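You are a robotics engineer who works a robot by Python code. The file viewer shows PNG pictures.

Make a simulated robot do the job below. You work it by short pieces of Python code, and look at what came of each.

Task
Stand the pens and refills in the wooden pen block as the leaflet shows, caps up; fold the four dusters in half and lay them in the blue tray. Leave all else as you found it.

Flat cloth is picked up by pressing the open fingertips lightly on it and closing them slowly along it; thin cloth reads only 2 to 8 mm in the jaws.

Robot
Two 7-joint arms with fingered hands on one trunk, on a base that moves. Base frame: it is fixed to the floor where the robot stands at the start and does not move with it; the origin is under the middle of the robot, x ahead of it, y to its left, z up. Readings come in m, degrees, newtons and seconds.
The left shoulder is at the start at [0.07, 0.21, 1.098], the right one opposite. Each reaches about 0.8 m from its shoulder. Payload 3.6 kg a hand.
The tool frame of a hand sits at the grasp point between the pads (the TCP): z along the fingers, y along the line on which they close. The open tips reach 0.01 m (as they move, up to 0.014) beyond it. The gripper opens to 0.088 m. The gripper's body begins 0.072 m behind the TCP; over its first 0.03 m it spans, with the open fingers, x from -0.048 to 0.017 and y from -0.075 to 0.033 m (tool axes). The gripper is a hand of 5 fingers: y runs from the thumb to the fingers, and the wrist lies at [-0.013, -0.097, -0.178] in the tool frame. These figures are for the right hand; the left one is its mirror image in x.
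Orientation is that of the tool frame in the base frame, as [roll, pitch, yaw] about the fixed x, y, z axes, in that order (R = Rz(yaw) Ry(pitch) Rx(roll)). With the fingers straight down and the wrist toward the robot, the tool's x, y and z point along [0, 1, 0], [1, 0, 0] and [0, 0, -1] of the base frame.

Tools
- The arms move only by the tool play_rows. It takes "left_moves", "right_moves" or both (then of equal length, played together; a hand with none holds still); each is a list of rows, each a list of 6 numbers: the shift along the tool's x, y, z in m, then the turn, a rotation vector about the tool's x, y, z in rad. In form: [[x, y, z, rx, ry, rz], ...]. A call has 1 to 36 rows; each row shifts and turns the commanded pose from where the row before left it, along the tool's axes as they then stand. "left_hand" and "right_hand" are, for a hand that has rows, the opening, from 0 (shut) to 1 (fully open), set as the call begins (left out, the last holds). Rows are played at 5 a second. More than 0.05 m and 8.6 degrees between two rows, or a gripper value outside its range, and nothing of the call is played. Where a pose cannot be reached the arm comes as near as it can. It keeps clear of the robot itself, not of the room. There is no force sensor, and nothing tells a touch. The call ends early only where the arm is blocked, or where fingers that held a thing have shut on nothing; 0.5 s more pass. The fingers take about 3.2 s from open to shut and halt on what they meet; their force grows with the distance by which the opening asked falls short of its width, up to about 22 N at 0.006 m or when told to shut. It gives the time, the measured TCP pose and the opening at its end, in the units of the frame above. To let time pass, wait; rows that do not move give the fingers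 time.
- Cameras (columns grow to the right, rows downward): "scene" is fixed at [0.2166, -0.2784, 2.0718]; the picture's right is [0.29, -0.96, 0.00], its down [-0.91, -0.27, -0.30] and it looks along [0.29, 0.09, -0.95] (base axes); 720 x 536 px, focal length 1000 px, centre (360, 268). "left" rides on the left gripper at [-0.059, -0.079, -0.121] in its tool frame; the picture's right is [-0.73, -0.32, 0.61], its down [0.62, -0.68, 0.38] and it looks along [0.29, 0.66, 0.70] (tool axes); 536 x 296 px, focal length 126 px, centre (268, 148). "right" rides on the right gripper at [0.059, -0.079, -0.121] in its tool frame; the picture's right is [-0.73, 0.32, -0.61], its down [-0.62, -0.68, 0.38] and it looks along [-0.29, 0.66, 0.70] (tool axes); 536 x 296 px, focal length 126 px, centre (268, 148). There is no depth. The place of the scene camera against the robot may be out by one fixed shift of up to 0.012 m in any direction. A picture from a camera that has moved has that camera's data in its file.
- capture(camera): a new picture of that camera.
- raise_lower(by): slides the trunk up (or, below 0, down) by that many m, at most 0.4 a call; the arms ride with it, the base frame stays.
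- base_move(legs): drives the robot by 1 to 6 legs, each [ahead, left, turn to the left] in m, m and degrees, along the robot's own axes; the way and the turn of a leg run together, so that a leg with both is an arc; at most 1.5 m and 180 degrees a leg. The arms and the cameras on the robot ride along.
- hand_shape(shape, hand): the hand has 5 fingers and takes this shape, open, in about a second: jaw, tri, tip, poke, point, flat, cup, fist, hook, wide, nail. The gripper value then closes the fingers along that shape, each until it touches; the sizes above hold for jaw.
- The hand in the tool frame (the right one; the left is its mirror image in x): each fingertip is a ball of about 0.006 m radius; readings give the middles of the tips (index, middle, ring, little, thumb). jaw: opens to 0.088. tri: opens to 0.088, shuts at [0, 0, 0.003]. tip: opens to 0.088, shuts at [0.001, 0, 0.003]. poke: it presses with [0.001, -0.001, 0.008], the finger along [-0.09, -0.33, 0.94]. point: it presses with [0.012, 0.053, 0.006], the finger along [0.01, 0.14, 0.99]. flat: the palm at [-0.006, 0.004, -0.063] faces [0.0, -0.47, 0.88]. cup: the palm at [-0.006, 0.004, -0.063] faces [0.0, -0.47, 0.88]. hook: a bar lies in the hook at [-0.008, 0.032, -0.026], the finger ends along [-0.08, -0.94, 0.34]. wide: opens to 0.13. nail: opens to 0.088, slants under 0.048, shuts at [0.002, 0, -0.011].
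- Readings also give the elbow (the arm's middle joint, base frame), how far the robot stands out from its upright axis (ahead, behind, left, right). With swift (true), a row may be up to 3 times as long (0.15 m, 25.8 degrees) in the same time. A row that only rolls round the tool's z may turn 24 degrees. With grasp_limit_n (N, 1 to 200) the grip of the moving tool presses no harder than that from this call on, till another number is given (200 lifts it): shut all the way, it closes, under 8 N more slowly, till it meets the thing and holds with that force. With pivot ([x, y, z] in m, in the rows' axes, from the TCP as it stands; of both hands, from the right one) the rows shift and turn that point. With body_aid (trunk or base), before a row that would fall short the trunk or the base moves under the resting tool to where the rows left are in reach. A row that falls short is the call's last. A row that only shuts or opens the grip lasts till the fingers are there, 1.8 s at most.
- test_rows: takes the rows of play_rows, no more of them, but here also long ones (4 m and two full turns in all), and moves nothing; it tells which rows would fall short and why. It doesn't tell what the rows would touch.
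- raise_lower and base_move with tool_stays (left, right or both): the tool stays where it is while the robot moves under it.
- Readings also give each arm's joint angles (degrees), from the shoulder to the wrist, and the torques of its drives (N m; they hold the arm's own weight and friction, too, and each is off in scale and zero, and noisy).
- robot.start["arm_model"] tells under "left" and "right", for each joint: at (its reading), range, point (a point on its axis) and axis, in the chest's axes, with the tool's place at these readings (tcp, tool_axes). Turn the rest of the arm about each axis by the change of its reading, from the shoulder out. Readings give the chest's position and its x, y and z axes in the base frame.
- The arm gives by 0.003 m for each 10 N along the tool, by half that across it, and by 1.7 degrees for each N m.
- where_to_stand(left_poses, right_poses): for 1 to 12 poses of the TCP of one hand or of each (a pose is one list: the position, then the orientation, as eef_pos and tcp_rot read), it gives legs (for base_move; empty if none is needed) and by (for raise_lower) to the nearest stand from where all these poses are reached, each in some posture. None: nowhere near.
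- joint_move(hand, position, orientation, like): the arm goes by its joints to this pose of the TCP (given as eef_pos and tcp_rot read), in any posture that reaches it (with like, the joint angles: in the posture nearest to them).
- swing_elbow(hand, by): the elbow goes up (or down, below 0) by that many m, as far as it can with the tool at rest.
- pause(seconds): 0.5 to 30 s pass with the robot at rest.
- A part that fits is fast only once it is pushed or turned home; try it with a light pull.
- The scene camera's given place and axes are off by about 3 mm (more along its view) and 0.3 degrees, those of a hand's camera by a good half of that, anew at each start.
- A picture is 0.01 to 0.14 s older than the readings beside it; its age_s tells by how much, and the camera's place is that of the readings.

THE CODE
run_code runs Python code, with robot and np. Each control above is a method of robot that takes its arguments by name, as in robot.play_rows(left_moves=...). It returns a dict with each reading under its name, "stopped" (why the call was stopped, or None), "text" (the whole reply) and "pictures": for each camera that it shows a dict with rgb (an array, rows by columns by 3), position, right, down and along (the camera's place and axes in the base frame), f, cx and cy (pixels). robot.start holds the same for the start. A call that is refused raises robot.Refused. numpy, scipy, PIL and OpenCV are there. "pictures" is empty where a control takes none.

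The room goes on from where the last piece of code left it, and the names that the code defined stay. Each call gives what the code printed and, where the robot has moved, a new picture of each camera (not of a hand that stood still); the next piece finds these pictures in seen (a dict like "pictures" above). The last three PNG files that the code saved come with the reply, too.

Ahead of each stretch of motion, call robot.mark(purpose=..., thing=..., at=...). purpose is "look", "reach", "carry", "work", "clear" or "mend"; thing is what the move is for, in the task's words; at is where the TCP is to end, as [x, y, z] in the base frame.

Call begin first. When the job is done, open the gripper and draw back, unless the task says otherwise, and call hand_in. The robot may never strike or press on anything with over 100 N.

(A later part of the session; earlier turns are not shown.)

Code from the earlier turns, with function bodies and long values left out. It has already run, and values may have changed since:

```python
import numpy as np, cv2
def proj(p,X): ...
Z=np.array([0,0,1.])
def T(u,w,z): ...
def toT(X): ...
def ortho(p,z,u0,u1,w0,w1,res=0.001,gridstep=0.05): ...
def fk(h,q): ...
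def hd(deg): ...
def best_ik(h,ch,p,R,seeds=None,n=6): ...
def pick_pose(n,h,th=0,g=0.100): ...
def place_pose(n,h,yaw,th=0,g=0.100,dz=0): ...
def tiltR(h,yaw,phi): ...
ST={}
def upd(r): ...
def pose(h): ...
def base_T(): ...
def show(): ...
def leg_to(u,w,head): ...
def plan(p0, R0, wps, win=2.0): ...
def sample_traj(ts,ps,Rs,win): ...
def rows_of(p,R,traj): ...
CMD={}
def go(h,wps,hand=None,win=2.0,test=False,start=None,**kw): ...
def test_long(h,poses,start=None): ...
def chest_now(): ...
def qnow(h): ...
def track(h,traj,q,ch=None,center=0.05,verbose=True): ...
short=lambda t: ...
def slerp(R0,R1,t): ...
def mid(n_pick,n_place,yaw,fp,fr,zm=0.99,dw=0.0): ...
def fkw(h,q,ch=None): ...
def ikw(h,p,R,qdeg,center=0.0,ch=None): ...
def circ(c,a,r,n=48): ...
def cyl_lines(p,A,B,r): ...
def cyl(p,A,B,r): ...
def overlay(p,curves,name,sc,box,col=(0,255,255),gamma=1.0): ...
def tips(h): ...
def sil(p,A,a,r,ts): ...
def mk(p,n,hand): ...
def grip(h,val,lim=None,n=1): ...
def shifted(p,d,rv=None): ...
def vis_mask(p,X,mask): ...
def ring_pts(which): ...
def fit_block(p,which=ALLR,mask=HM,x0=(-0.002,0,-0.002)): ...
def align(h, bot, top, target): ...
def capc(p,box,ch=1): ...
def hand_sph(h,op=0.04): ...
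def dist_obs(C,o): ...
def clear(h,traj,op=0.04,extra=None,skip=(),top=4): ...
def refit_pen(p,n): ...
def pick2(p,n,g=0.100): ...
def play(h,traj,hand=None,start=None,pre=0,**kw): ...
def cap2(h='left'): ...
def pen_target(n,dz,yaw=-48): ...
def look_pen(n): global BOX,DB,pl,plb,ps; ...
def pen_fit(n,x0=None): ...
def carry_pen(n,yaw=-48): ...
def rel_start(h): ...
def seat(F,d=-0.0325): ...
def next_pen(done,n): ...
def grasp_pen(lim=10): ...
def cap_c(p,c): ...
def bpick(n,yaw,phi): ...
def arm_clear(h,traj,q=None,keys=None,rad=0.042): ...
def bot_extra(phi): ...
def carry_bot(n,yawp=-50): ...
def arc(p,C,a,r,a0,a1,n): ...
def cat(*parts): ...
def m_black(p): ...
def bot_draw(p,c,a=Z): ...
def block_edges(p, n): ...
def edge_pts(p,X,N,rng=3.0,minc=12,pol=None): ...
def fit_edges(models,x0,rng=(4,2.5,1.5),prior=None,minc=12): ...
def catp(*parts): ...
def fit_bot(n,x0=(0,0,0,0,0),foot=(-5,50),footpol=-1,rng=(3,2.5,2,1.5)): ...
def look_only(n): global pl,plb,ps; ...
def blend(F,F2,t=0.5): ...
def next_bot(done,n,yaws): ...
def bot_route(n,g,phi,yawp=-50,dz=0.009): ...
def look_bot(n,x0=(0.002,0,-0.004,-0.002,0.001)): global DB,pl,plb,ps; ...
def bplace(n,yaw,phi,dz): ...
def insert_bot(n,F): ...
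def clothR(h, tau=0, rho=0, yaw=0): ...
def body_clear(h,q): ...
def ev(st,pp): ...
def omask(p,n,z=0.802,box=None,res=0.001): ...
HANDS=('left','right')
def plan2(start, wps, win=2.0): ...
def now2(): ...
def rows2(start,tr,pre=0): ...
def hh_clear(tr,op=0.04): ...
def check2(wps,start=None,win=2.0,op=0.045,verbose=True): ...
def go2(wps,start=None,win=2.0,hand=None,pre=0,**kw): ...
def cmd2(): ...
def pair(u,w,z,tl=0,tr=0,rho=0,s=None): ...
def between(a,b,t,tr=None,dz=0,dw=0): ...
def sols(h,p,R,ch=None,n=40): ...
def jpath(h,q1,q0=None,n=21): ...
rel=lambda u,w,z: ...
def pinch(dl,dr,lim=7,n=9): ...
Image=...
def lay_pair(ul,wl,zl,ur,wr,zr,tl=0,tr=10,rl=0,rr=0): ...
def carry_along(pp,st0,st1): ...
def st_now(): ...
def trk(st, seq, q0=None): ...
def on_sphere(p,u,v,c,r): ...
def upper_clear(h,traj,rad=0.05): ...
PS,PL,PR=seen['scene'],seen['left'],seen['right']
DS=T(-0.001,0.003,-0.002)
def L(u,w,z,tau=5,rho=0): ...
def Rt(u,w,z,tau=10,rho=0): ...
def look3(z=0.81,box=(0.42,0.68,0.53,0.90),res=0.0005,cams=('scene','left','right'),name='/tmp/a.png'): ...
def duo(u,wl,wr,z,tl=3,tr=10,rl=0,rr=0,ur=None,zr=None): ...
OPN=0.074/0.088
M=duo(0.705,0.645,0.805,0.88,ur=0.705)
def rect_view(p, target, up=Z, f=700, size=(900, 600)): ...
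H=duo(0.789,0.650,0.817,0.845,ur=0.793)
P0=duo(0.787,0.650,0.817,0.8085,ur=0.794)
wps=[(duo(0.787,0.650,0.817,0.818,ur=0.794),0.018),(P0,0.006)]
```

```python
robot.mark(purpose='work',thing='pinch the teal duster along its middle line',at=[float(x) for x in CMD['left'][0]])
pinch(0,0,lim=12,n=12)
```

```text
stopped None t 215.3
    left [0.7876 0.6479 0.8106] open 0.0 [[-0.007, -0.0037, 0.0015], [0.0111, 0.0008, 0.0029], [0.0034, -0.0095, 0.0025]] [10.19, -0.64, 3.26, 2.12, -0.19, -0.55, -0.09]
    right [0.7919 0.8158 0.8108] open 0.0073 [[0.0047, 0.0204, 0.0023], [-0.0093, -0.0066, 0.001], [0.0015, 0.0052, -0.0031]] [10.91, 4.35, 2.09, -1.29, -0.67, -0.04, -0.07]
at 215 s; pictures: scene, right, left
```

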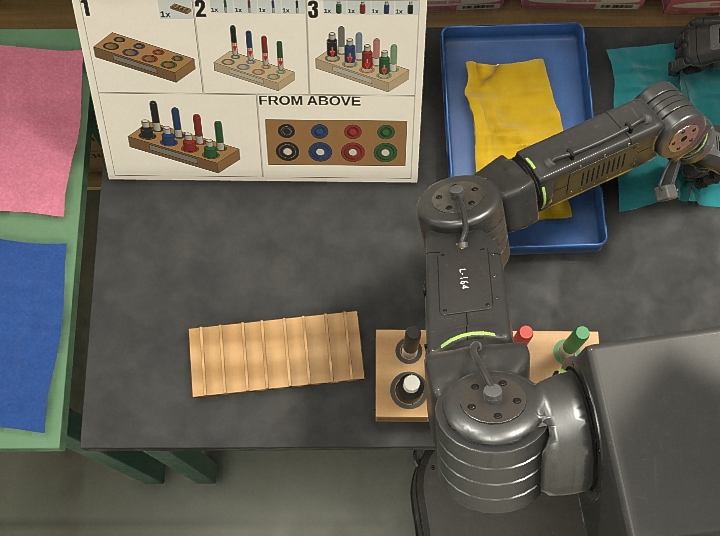

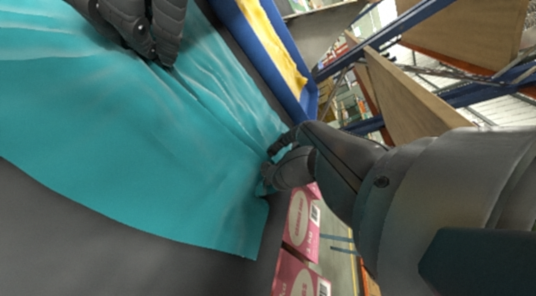

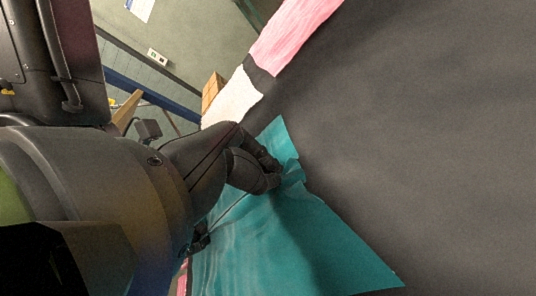

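```python
look3(0.803,(0.63,0.96,0.57,0.90),0.0006)
Image.fromarray(rect_view(PL,T(0.787,0.65,0.81),f=1000)).save('/tmp/b.png')
Image.fromarray(rect_view(PR,T(0.79,0.76,0.81),f=550,size=(1100,600))).save('/tmp/c.png')
for h in HANDS: print(ST[h+'_fingertips'])
```

```text
[[-0.007, -0.0037, 0.0015], [0.0111, 0.0008, 0.0029], [0.0226, -0.0025, 0.0003], [0.0349, 0.0002, -0.0101], [0.0034, -0.0095, 0.0025]]
[[0.0047, 0.0204, 0.0023], [-0.0093, -0.0066, 0.001], [-0.0226, 0.0031, 0.0006], [-0.036, 0.0044, -0.0093], [0.0015, 0.0052, -0.0031]]
at 215 s; pictures: a.png, b.png, c.png
```

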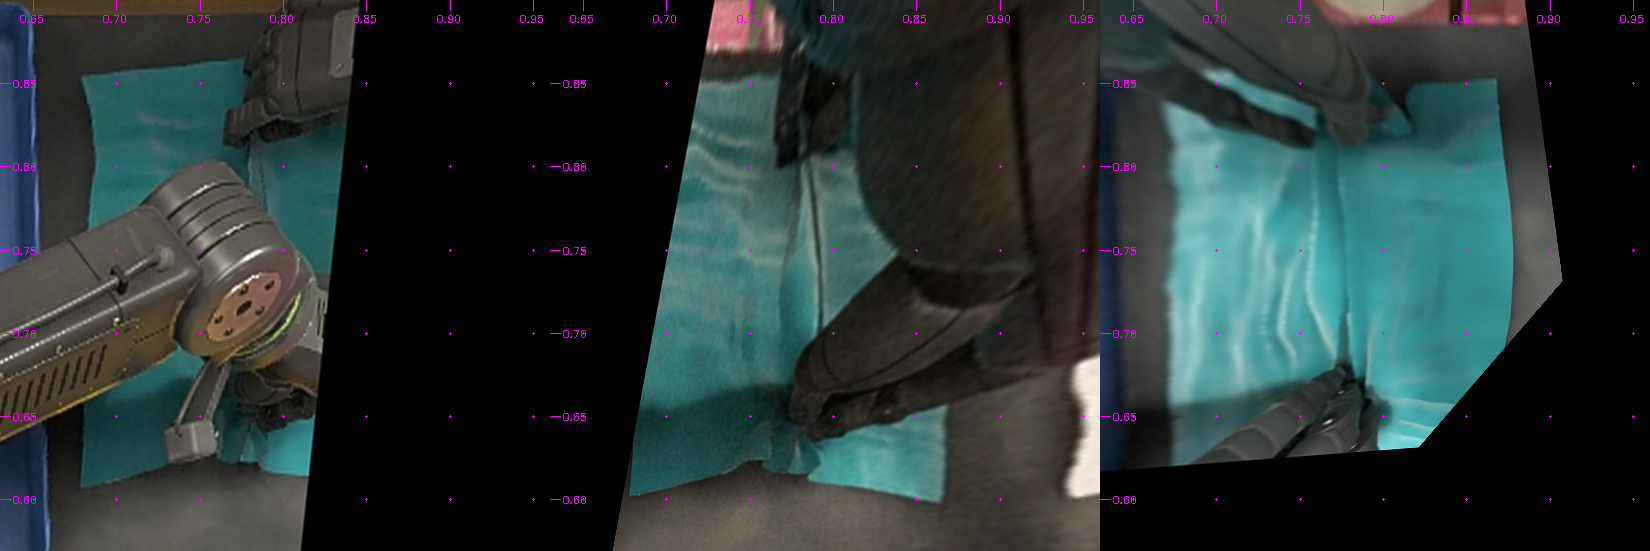

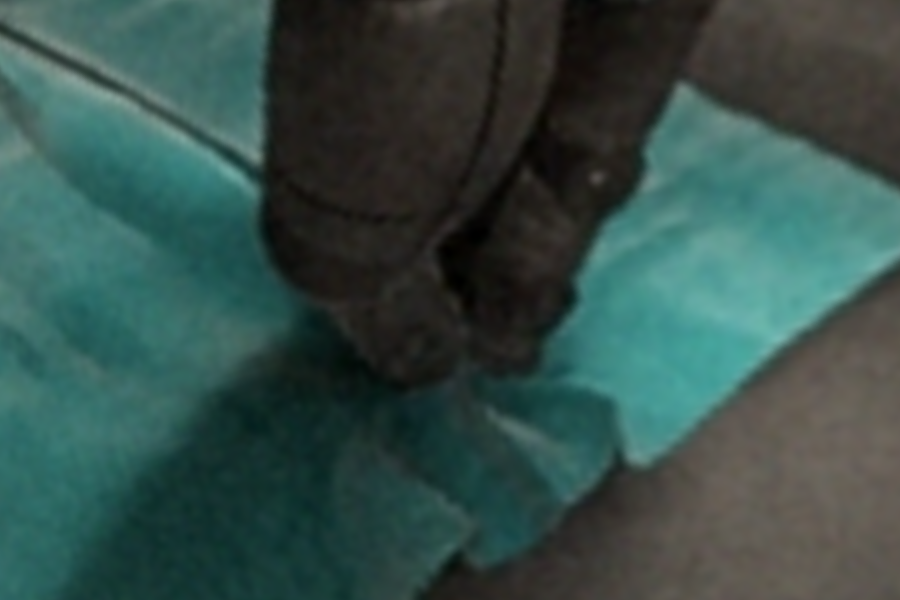

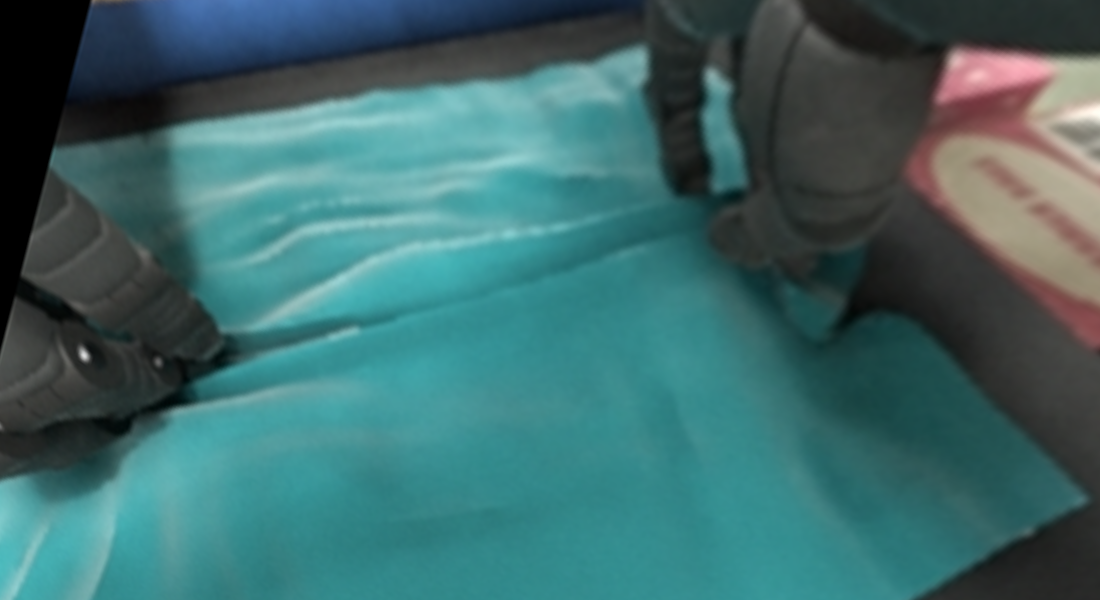

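```python
robot.mark(purpose='mend',thing='teal duster: left pinch came up empty',at=[float(x) for x in CMD['left'][0]])
s=cmd2();n=12
tr={'left':[(s['left'][0]+Z*0.001,s['left'][1])]*n,'right':[(s['right'][0]+Z*0.022*min(1,max(0,(i-3))/6),s['right'][1]) for i in range(n)]}
r=upd(robot.play_rows(**rows2(s,tr),left_hand=OPN))
for h in HANDS:
    CMD[h]=tr[h][-1];print(h,toT(pose(h)[0]),ST[h+'_opening'],ST[h+'_fingertips'])
def views(tl,trr):
    look3(0.803,(0.63,0.96,0.57,0.90),0.0006)
    Image.fromarray(rect_view(PL,tl,f=700)).save('/tmp/b.png')
    Image.fromarray(rect_view(PR,trr,f=550,size=(1100,600))).save('/tmp/c.png')
views(T(0.787,0.66,0.81),T(0.79,0.76,0.81))
```

```text
left [0.7873 0.6484 0.8102] 0.0737 [[-0.0057, 0.0403, 0.0049], [0.0091, 0.0401, 0.0025], [0.0229, 0.0374, 0.0004], [0.0355, 0.038, -0.0126], [0.0006, -0.0402, 0.0027]]
right [0.7937 0.8164 0.83  ] 0.0076 [[0.0046, 0.0186, 0.0026], [-0.0092, -0.0047, 0.0007], [-0.0223, 0.0017, -0.0005], [-0.036, 0.0044, -0.0093], [0.0018, -0.0013, -0.0015]]
at 218 s; pictures: scene, right, left, a.png, b.png, c.png
```

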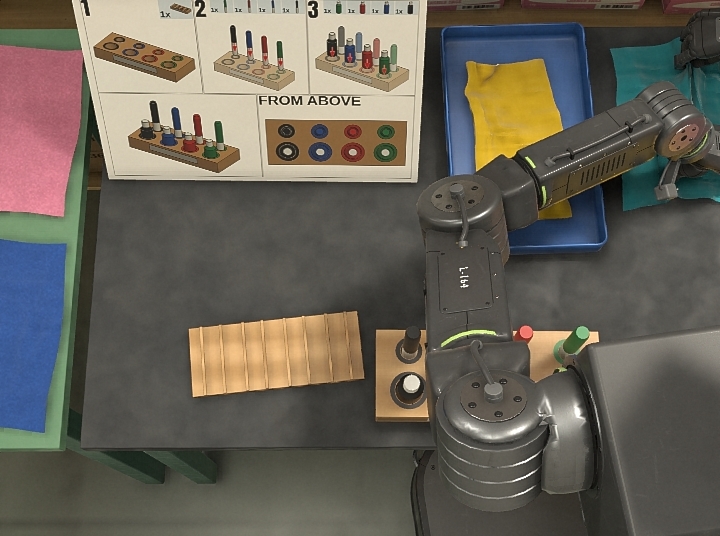

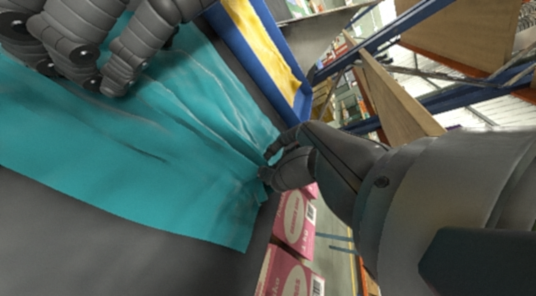

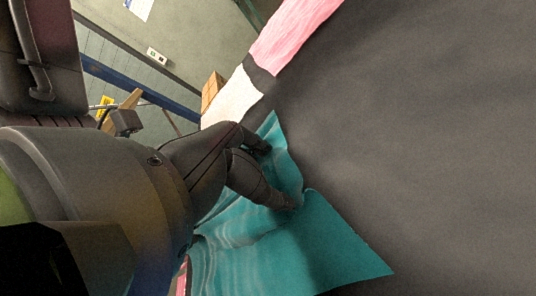

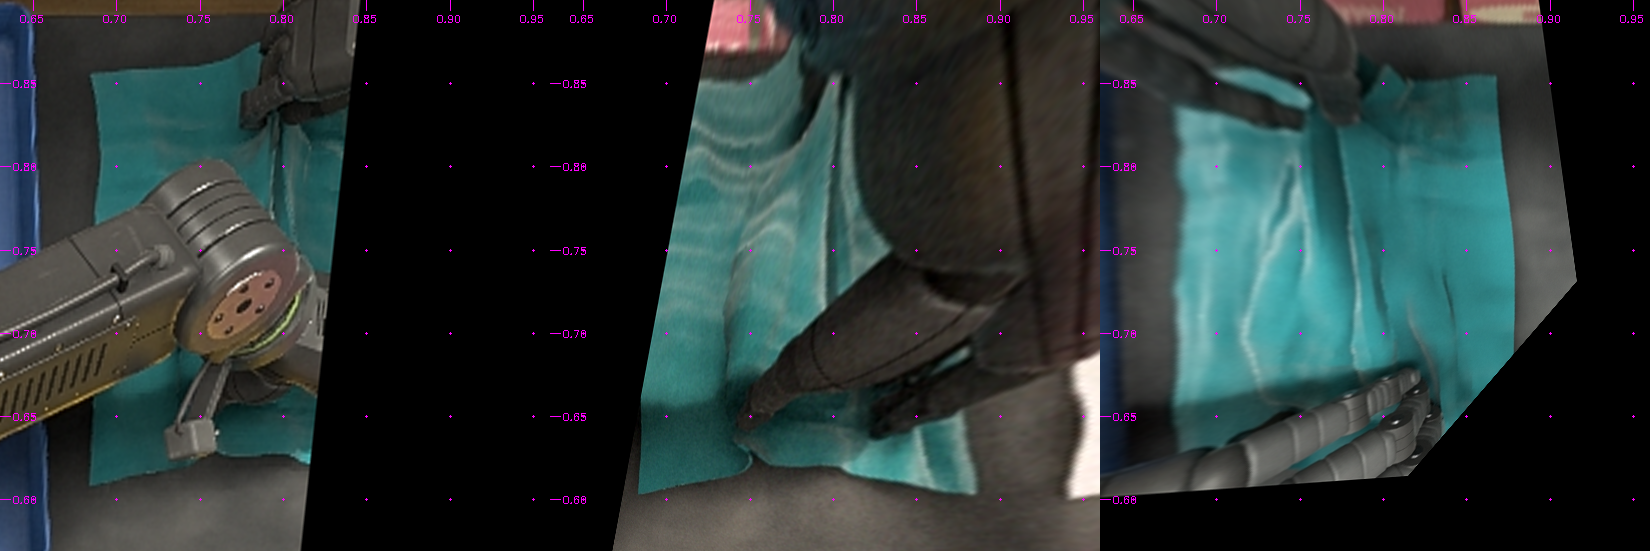

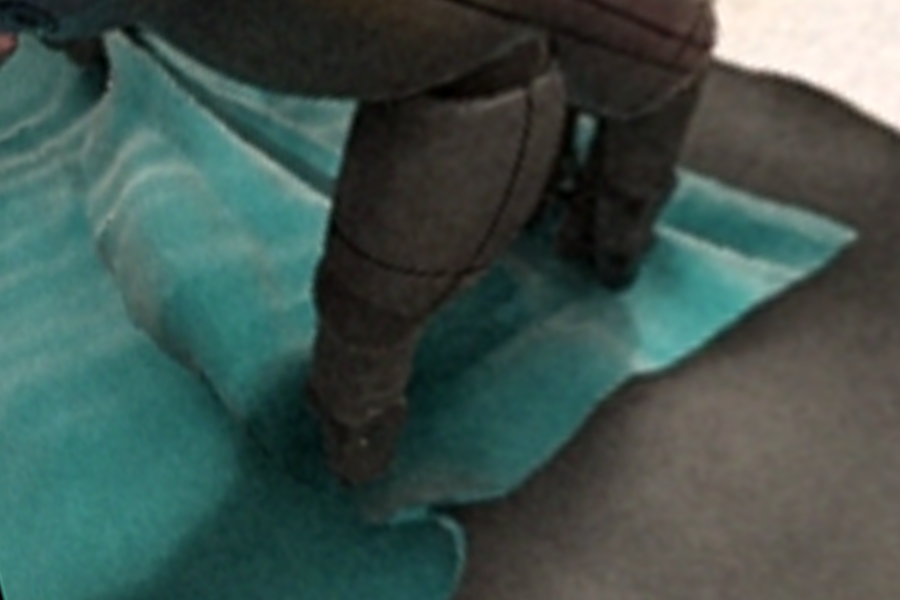

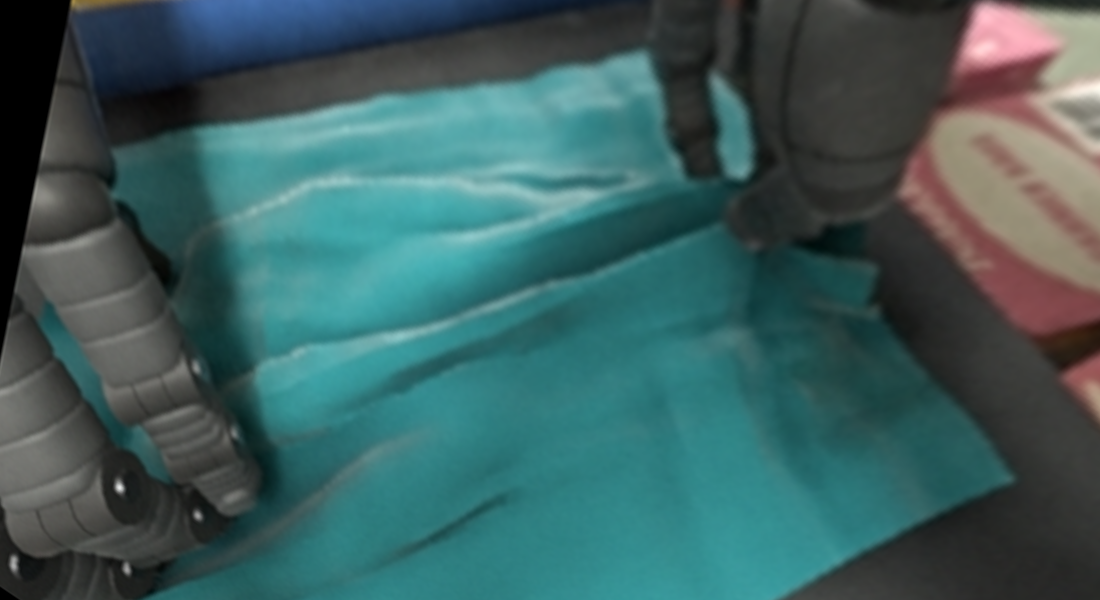

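```python
r=robot.capture(camera='left');upd(r);show()
import os,glob
print([(os.path.basename(f),int(os.path.getmtime(f))%100000) for f in sorted(glob.glob('/tmp/*.png'),key=os.path.getmtime)])
def ispic(x): return isinstance(x,dict) and 'rgb' in x
for k,v in list(globals().items()):
    if ispic(v): print(k,v['rgb'].shape,toT(v['position']))
    elif isinstance(v,dict) and v and all(ispic(x) for x in v.values()): print(k,{a:toT(b['position']) for a,b in v.items()})
    elif isinstance(v,(list,tuple)) and v and all(ispic(x) for x in v): print(k,len(v))
Image.fromarray(ortho(PL,0.803,0.67,0.90,0.59,0.72,res=0.0002,gridstep=0.025)).save('/tmp/a.png')
Image.fromarray(ortho(shifted(PS,DS),0.803,0.66,0.84,0.59,0.88,res=0.0003,gridstep=0.025)).save('/tmp/b.png')
```

```text
t 217.8 stopped None base [0.663 0.202 8.15 ] chest z 1.1996
  left [0.7873 0.6484 0.8102] [-180.0, -2.9, 16.7] open 0.0737 q [55.0, -1.2, -82.5, 71.4, 71.4, -52.2, -34.1] elbow [0.4412 0.498  1.027 ]
  right [0.7937 0.8164 0.83  ] [180.0, 10.2, -163.4] open 0.0076 q [74.8, 43.6, -101.5, 68.1, -54.1, 42.1, 97.3] elbow [1.0152 0.5591 1.131 ]
[('c_scene.png', 74885), ('c_left.png', 74885), ('c_right.png', 74886), ('a.png', 75539), ('b.png', 75540), ('c.png', 75540)]
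seen {'scene': array([0.329 , 0.1272, 2.0718]), 'right': array([0.8712, 0.7358, 0.9382]), 'left': array([0.7082, 0.5832, 0.928 ])}
p (296, 536, 3) [0.8677 0.4802 1.0905]
S (536, 720, 3) [0.329  0.1272 2.0718]
R_ (296, 536, 3) [0.4377 0.1749 1.0627]
L_ (296, 536, 3) [0.1959 0.4373 1.1632]
P1 {'scene': array([0.329 , 0.1272, 2.0718]), 'right': array([1.0868, 0.2855, 1.3032]), 'left': array([0.7799, 0.466 , 1.4031])}
ps (536, 720, 3) [0.329  0.1272 2.0718]
pl (296, 536, 3) [0.7107 0.327  1.0513]
PL_h (296, 536, 3) [0.2515 0.5073 0.9888]
PL_g (296, 536, 3) [0.2506 0.5081 0.9397]
p_ (536, 720, 3) [0.328  0.1302 2.0698]
plb (296, 536, 3) [0.4335 0.288  0.9917]
ps2 (536, 720, 3) [0.329  0.1272 2.0718]
pl_prev (296, 536, 3) [0.5453 0.2616 0.9674]
PL_b (296, 536, 3) [0.3498 0.2635 0.9957]
Sr (536, 720, 3) [0.328  0.1302 2.0698]
PL_last (296, 536, 3) [0.4342 0.2894 1.0308]
PL_end (296, 536, 3) [0.4166 0.276  1.1188]
PS_end (536, 720, 3) [0.329  0.1272 2.0718]
pr (296, 536, 3) [0.8674 0.48   1.0908]
PR_2 (296, 536, 3) [1.0873 0.2849 1.2484]
R1p (296, 536, 3) [1.0868 0.2855 1.3032]
L1p (296, 536, 3) [0.7799 0.466  1.4031]
PS (536, 720, 3) [0.329  0.1272 2.0718]
PL (296, 536, 3) [0.7082 0.5832 0.928 ]
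PR (296, 536, 3) [0.8712 0.7358 0.9382]
Ps (536, 720, 3) [0.328  0.1302 2.0698]
at 218 s; pictures: a.png, b.png
```

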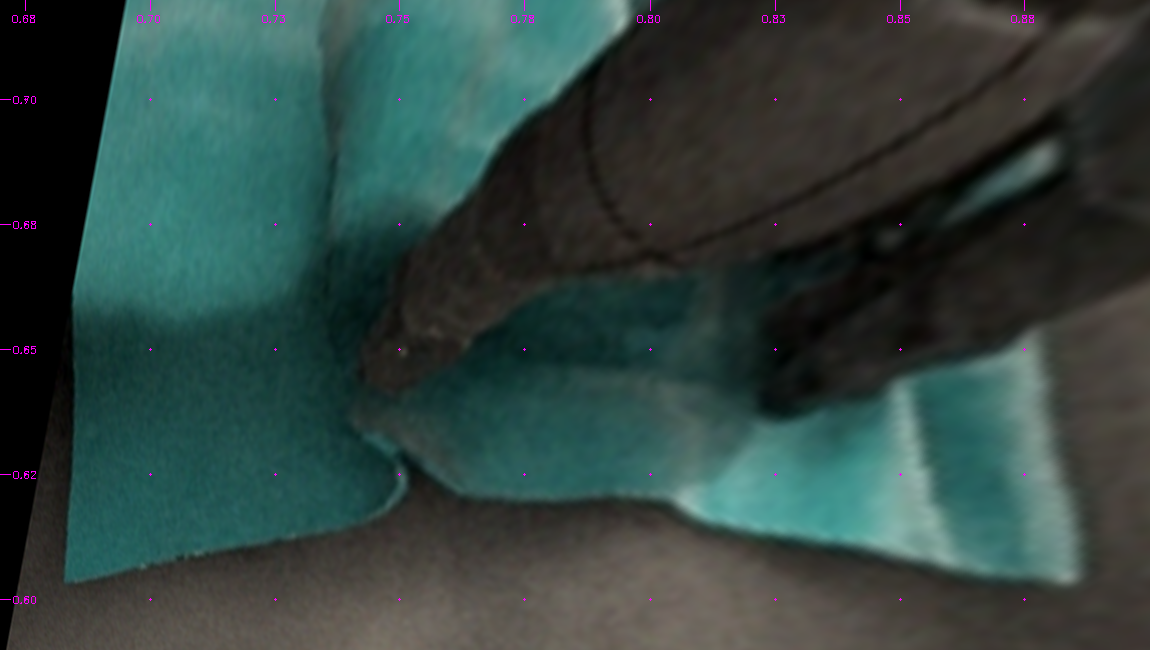

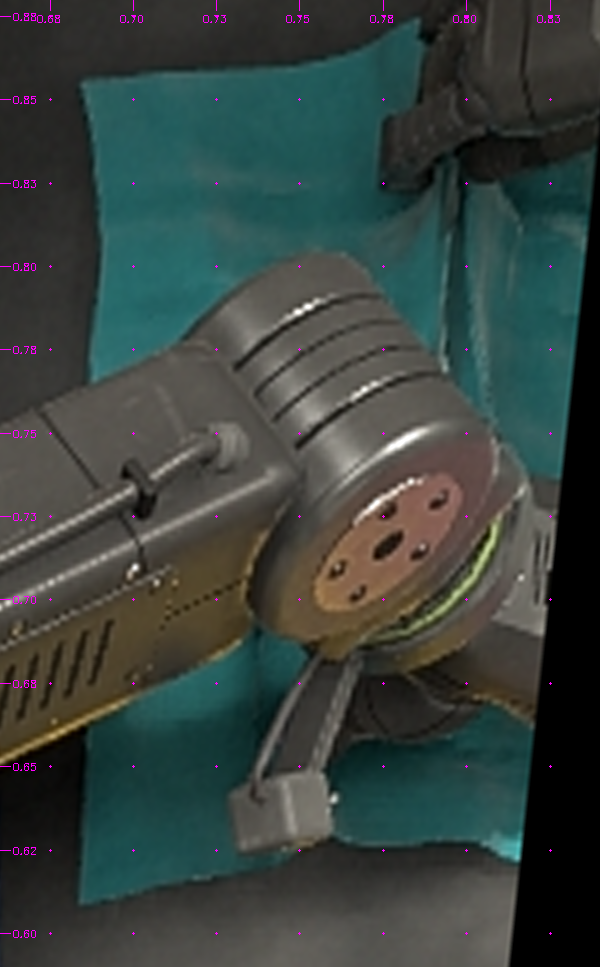

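```python
OPN=0.054/0.088
robot.mark(purpose='mend',thing='pull the pleated teal duster flat',at=[float(x) for x in T(0.892,0.655,0.816)])
s=cmd2()
A={'left':L(0.80,0.652,0.838,3,-5),'right':Rt(0.80,0.815,0.85,10,3)}
B={'left':L(0.836,0.655,0.838,3,-12),'right':Rt(0.884,0.805,0.84,10,12)}
Cc={'left':L(0.836,0.655,0.816,3,-12),'right':Rt(0.884,0.805,0.816,10,12)}
D={'left':L(0.892,0.655,0.816,3,-12),'right':Rt(0.952,0.805,0.816,10,12)}
check2([(A,0.012),(B,0.03),(Cc,0.01),(D,0.012)],start=s,op=0.054)
tr=plan2(s,[(A,0.012),(B,0.03),(Cc,0.01),(D,0.012)]);print(upper_clear('left',tr['left']))
```

```text
16 rows: left hand would fall short: row 11, 12, 13, 14, 15 (row 11: the arm would meet the robot's body; short by 0.01 m and 0.0 degrees; no clear posture reaches the last pose from here; it does with the base 0.0 m ahead and -0.1 to the left; it does with the tool tu hand-hand 0.065
    left [(0.086, 'trayR', 0, 5), (0.095, 'trayN', 0, 21), (0.168, 'block', 0, 21)] ((0.083, 'pen_blue', 0), array([  67.,  -21., -101.,   49.,   82.,  -49.,  -24.]))
    right [(0.033, 'shelf', 0, 9), (0.09, 'trayR', 0, 3), (0.102, 'trayF', 0, 4)] ((0.05, 'shelf', 0), array([  76.,   54., -105.,   63.,  -57.,   50.,   87.]))
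(0.074, 'pen_blue', 0)
at 218 s; pictures: scene
```

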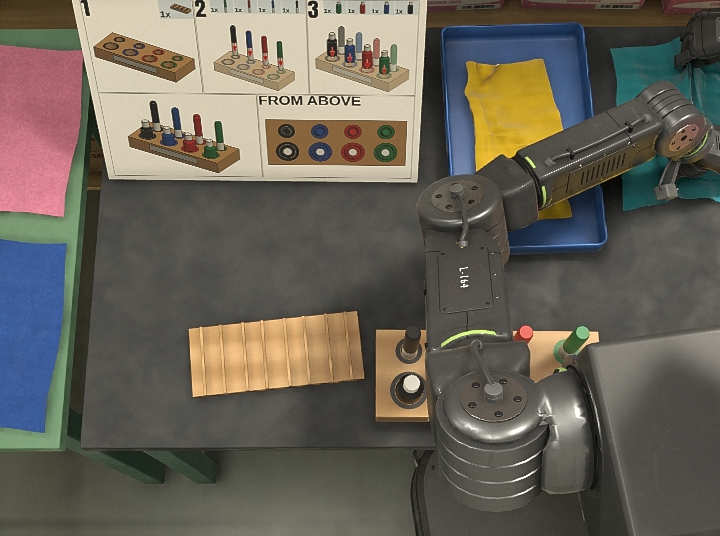

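```python
A={'left':L(0.80,0.652,0.835,3,0),'right':Rt(0.80,0.815,0.85,10,3)}
B={'left':L(0.838,0.650,0.832,3,0),'right':Rt(0.884,0.805,0.838,10,12)}
Cc={'left':L(0.838,0.650,0.8095,3,0),'right':Rt(0.884,0.805,0.816,10,12)}
D={'left':L(0.892,0.645,0.8095,3,0),'right':Rt(0.952,0.805,0.816,10,12)}
check2([(A,0.012),(B,0.03),(Cc,0.01),(D,0.012)],start=s,op=0.054)
D2={'left':L(0.892,0.645,0.8105,3,4),'right':Rt(0.952,0.805,0.816,10,12)}
check2([(A,0.012),(B,0.03),(Cc,0.01),(D2,0.012)],start=s,op=0.054)
```

```text
16 rows: left hand would fall short: row 14, 15 (row 14: the arm would meet the robot's body; short by 0.006 m and 0.0 degrees; the last pose is in reach with the trunk moved by -0.1 m; with body_aid the robot looks for a place from which the rows are in reach) hand-hand 0.072
    left [(0.086, 'trayR', 0, 5), (0.093, 'trayN', 0, 21), (0.167, 'block', 0, 21)] ((0.082, 'pen_blue', 0), array([ 59., -23., -90.,  45.,  80., -45., -38.]))
    right [(0.033, 'shelf', 0, 9), (0.09, 'trayR', 0, 3), (0.102, 'trayF', 0, 4)] ((0.05, 'shelf', 0), array([  76.,   54., -105.,   63.,  -57.,   50.,   87.]))
16 rows: every row is in reach hand-hand 0.072
    left [(0.086, 'trayR', 0, 5), (0.093, 'trayN', 0, 21), (0.167, 'block', 0, 21)] ((0.082, 'pen_blue', 0), array([ 54., -21., -81.,  47.,  74., -47., -42.]))
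    right [(0.033, 'shelf', 0, 9), (0.09, 'trayR', 0, 3), (0.102, 'trayF', 0, 4)] ((0.05, 'shelf', 0), array([  76.,   54., -105.,   63.,  -57.,   50.,   87.]))
at 218 s; pictures: scene
```

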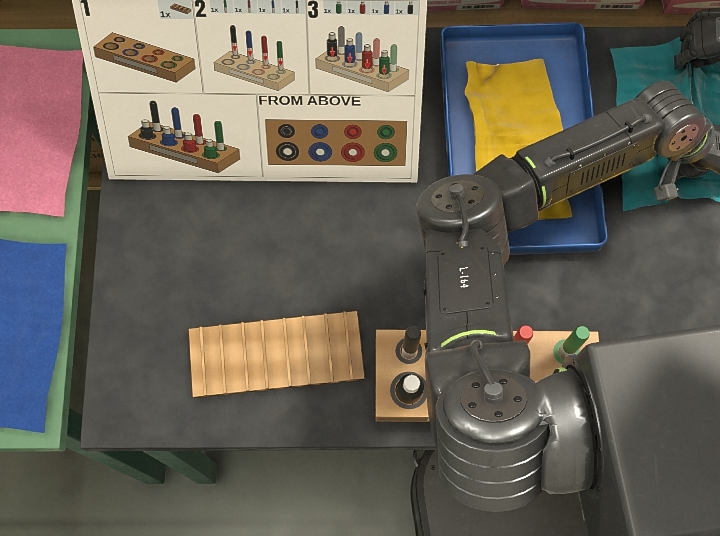

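```python
A={'left':L(0.795,0.652,0.833,3,0),'right':Rt(0.797,0.815,0.848,10,2)}
B={'left':L(0.828,0.650,0.830,3,0),'right':Rt(0.884,0.805,0.838,10,12)}
if check2([(A,0.012),(B,0.03)],start=s,op=0.074): r=go2([(A,0.012),(B,0.03)],start=s,pre=3,right_hand=OPN)
look3(0.803,(0.63,0.99,0.57,0.90),0.0006)
```

```text
8 rows: every row is in reach hand-hand 0.073
    left [(0.076, 'trayR', 0, 5), (0.093, 'trayN', 0, 21), (0.167, 'block', 0, 21)] ((0.082, 'pen_blue', 0), array([ 57.,  -9., -82.,  65.,  72., -53., -33.]))
    right [(0.033, 'shelf', 0, 9), (0.08, 'trayR', 0, 3), (0.094, 'trayF', 0, 4)] ((0.05, 'shelf', 0), array([  81.,   51., -109.,   72.,  -63.,   46.,  101.]))
11 rows; stopped None t 221.5
    left [0.8281 0.6486 0.8292] err [ 0.1 -1.4 -0.8] 0.2 open 0.0788 q [58.8, -8.0, -85.3, 66.0, 73.6, -51.2, -31.3] tq [12.2, -3.4, 5.54, 3.68, 0.11, 0.49, -0.09]
    right [0.8842 0.8041 0.838 ] err [ 0.2 -0.9  0. ] 0.24 open 0.0534 q [81.4, 51.5, -108.6, 73.5, -64.0, 45.9, 102.2] tq [12.98, 0.89, 4.19, -0.16, 0.09, -0.09, 0.08]
at 221 s; pictures: scene, right, left, a.png
```

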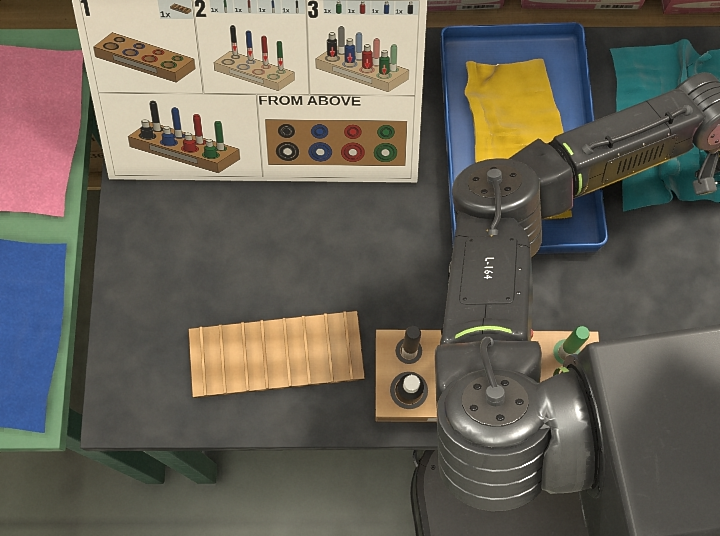

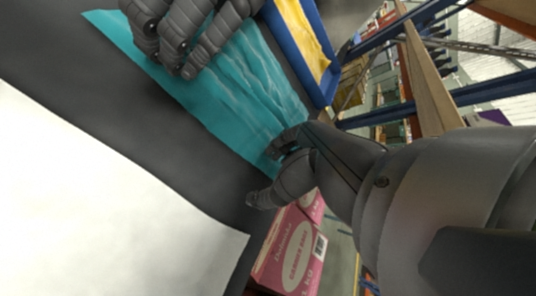

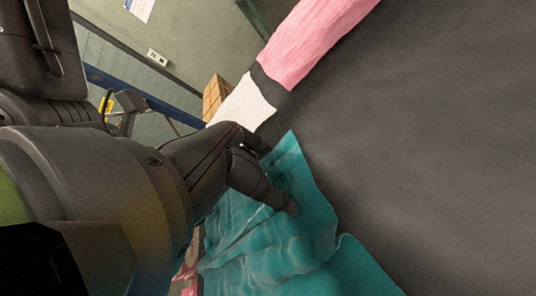

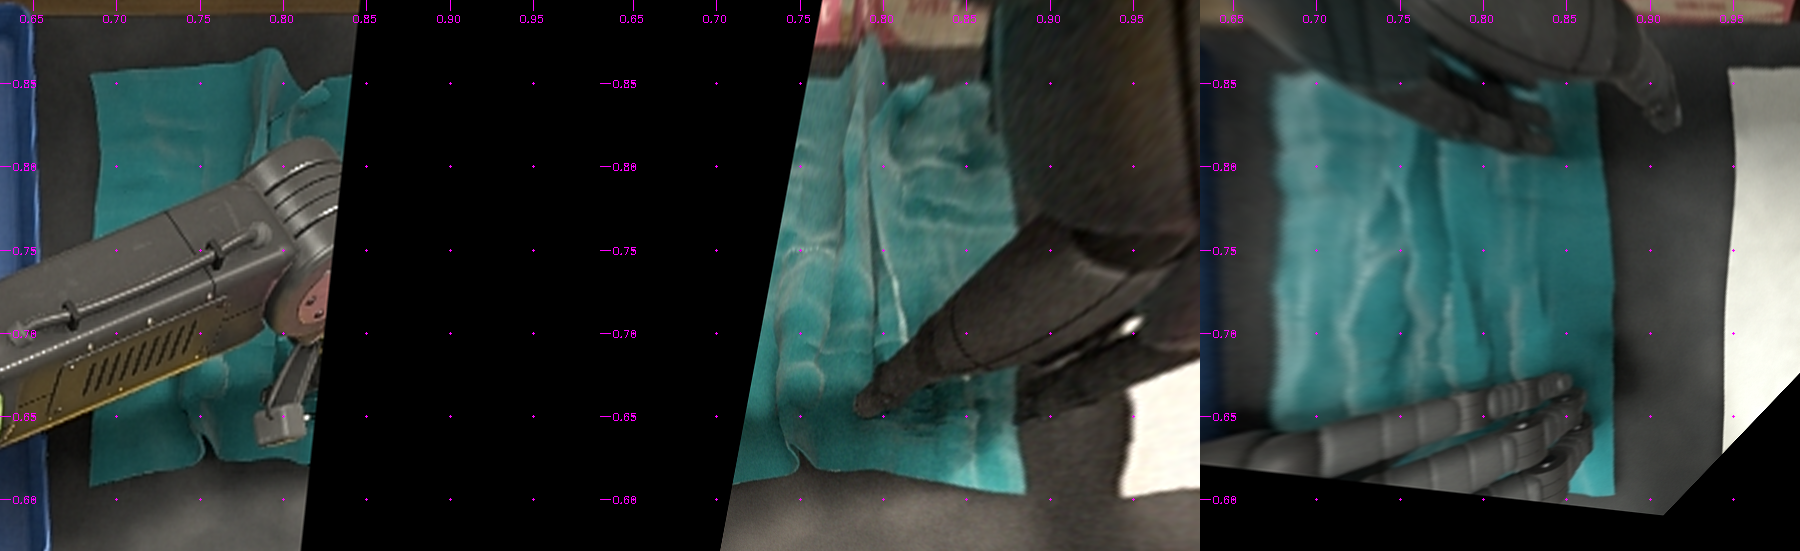

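```python
Cc={'left':L(0.822,0.650,0.8098,3,0),'right':Rt(0.886,0.805,0.8165,10,12)}
D={'left':L(0.877,0.648,0.8098,3,0),'right':Rt(0.951,0.806,0.8165,10,12)}
s=cmd2()
t1=plan2(s,[(Cc,0.012)],1.0);t2=plan2(Cc,[(D,0.011)],1.0)
tr={h:t1[h]+[Cc[h]]+t2[h] for h in HANDS}
def run2(s,tr,pre=0,hand=None,test=True,**kw):
    a=rows2(s,tr,pre)
    if test:
        t=robot.test_rows(**a)['text']
        if not t.startswith('every'): print('NOT PLAYED',t[:600]);return None
    if hand is not None:a.update(left_hand=float(hand),right_hand=float(hand))
    r=upd(robot.play_rows(**a,**kw));print(len(a['left_moves']),'rows; stopped',r['stopped'],'t',ST['time_s'])
    for h in HANDS:
        CMD[h]=tr[h][-1];pm,Rm=pose(h)
        print('   ',h,toT(pm),'err',np.round(toT(pm-CMD[h][0])*1000,1),'open',ST[h+'_opening'],'q',ST[h+'_joint angles'],'tips',[ST[h+'_fingertips'][i] for i in(0,1,4)])
    return r
r=run2(s,tr)
look3(0.803,(0.63,0.99,0.57,0.90),0.0006)
```

```text
11 rows; stopped None t 224.3
    left [0.8765 0.6464 0.8094] err [-0.5 -1.6 -0.4] open 0.0766 q [56.1, -19.5, -84.8, 49.5, 74.1, -48.7, -37.6] tips [[-0.0046, 0.0433, 0.003], [0.0087, 0.045, 0.0027], [-0.0011, -0.0446, 0.0033]]
    right [0.9482 0.805  0.8181] err [-2.8 -1.   1.6] open 0.0535 q [75.5, 54.3, -104.1, 64.3, -57.9, 49.7, 87.9] tips [[0.0053, 0.0322, 0.0028], [-0.0088, 0.0331, 0.0037], [0.0, -0.0339, 0.0023]]
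at 224 s; pictures: scene, right, left, a.png
```

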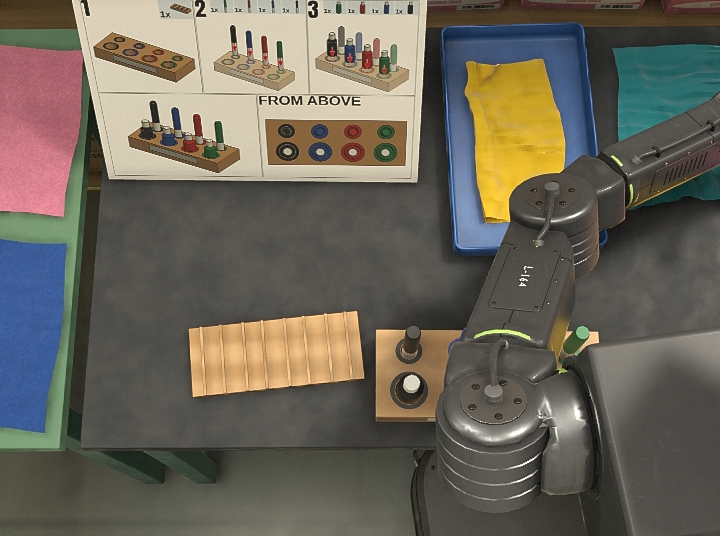

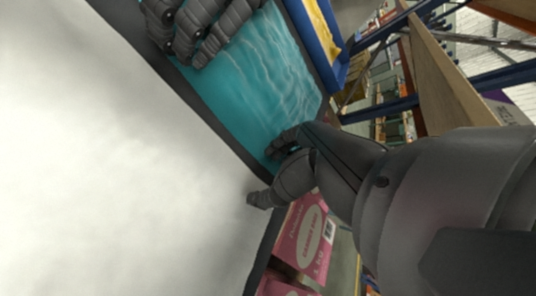

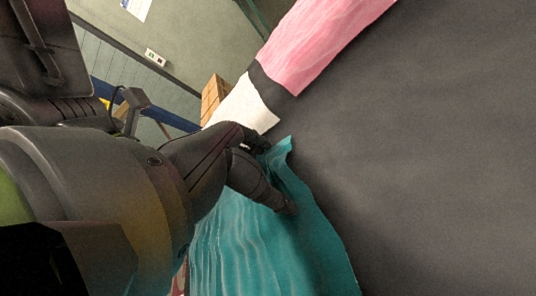

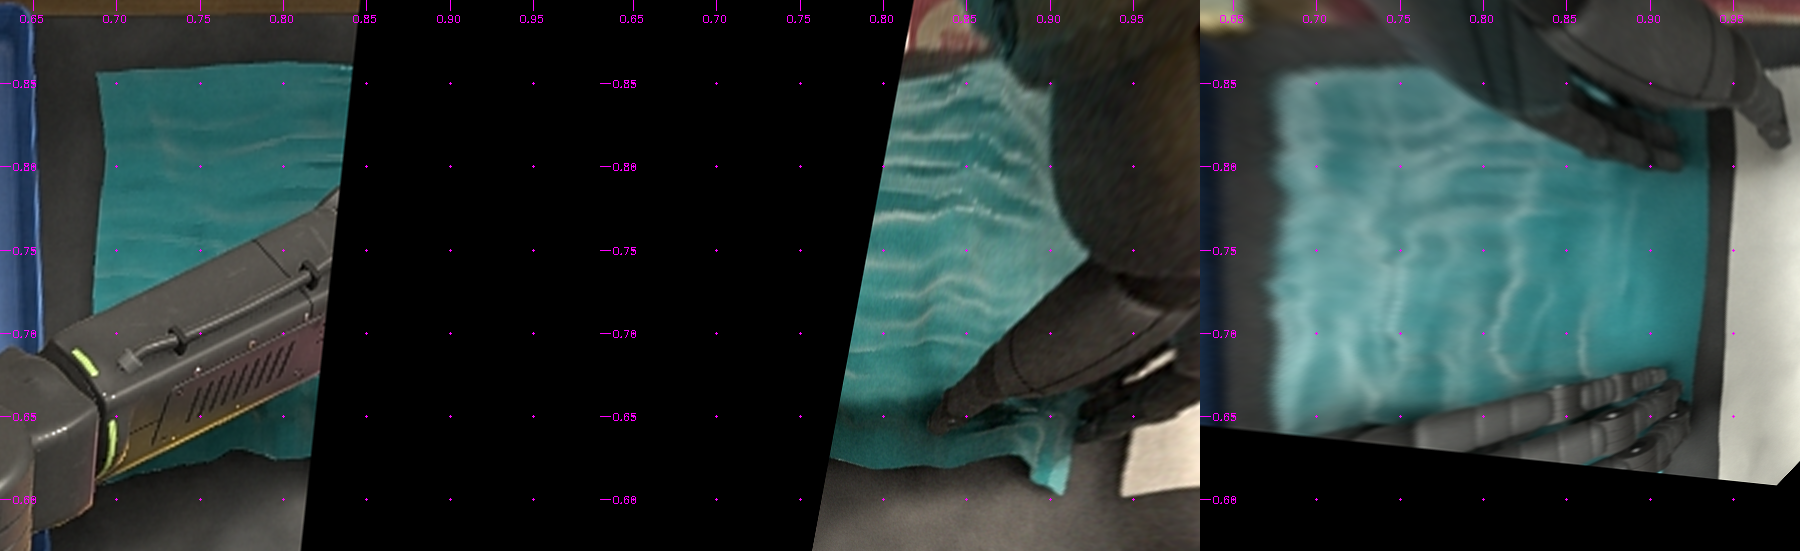

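```python
robot.mark(purpose='reach',thing='teal duster',at=[float(x) for x in T(0.806,0.654,0.81)])
s=cmd2()
A={'left':L(0.872,0.648,0.828,3,0),'right':Rt(0.945,0.807,0.836,10,11)}
B={'left':L(0.806,0.654,0.835,2,0),'right':Rt(0.814,0.826,0.835,10,0)}
tr=plan2(s,[(A,0.018),(B,0.035)],1.5);print(clear('right',tr['right'],0.054,skip=('table',)))
r=run2(s,tr,hand=OPN)
look3(0.802,(0.65,0.97,0.57,0.90),0.00055)
```

```text
[(0.024, 'shelf', 6, 9), (0.11, 'trayR', 6, 3), (0.117, 'trayF', 6, 4), (0.279, 'trayN', 6, 3)]
7 rows; stopped None t 226.3
    left [0.8061 0.6523 0.8341] err [ 0.1 -1.7 -0.9] open 0.0734 q [59.4, -4.2, -84.5, 69.4, 75.2, -52.3, -31.9] tips [[-0.0051, 0.042, 0.0028], [0.0098, 0.0434, 0.0032], [0.0001, -0.0445, 0.0018]]
    right [0.8131 0.8256 0.8348] err [-0.9 -0.4 -0.2] open 0.0539 q [74.0, 44.0, -99.2, 64.3, -52.6, 45.8, 93.6] tips [[0.0052, 0.0326, 0.0036], [-0.0088, 0.0331, 0.0037], [0.0, -0.0339, 0.0023]]
at 227 s; pictures: scene, right, left, a.png
```

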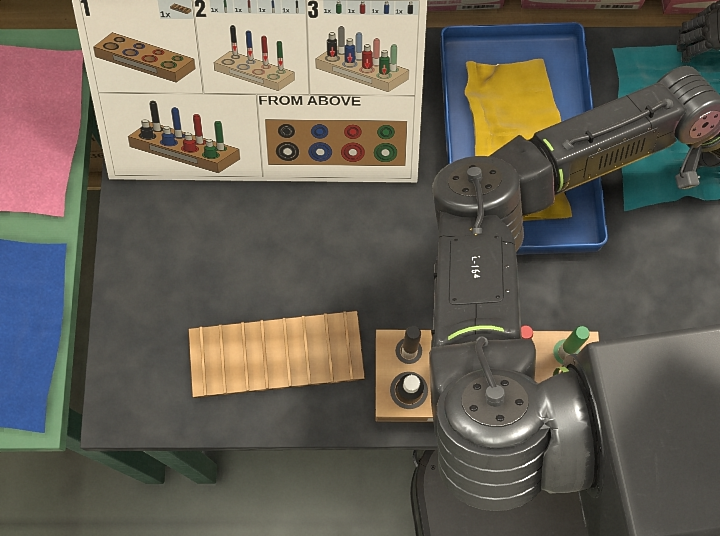

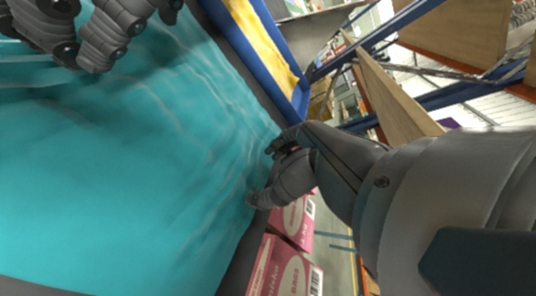

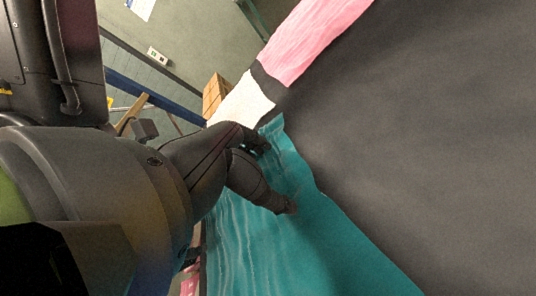

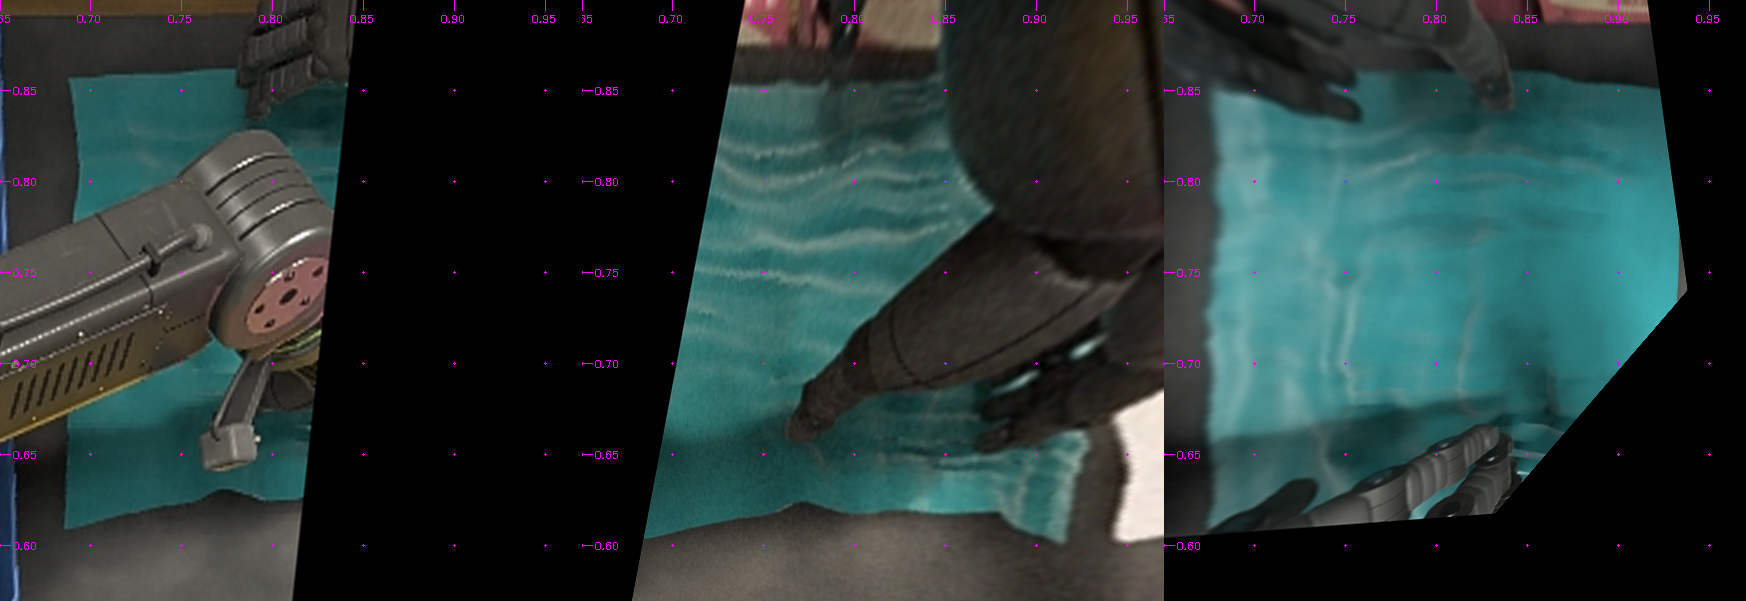

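```python
upd(robot.capture(camera='left'));print(ST['left_opening'],ST['time_s'])
s=cmd2()
B={'left':L(0.807,0.657,0.818,2,0),'right':Rt(0.8145,0.826,0.818,10,0)}
tr=plan2(s,[(B,0.006)],1.5)
r=run2(s,tr,hand=OPN)
```

```text
0.0734 226.3
5 rows; stopped None t 230.2
    left [0.8073 0.6556 0.817 ] err [ 0.3 -1.4 -1. ] open 0.0734 q [57.8, -5.5, -84.6, 65.5, 75.6, -51.1, -35.0] tips [[-0.0051, 0.042, 0.0028], [0.0098, 0.0434, 0.0032], [0.0001, -0.0445, 0.0018]]
    right [0.8135 0.8258 0.8178] err [-1.  -0.2 -0.2] open 0.0539 q [71.8, 42.6, -98.5, 61.5, -51.7, 45.4, 91.2] tips [[0.0052, 0.0326, 0.0036], [-0.0088, 0.0331, 0.0037], [0.0, -0.0339, 0.0023]]
at 230 s; pictures: scene, right, left
```

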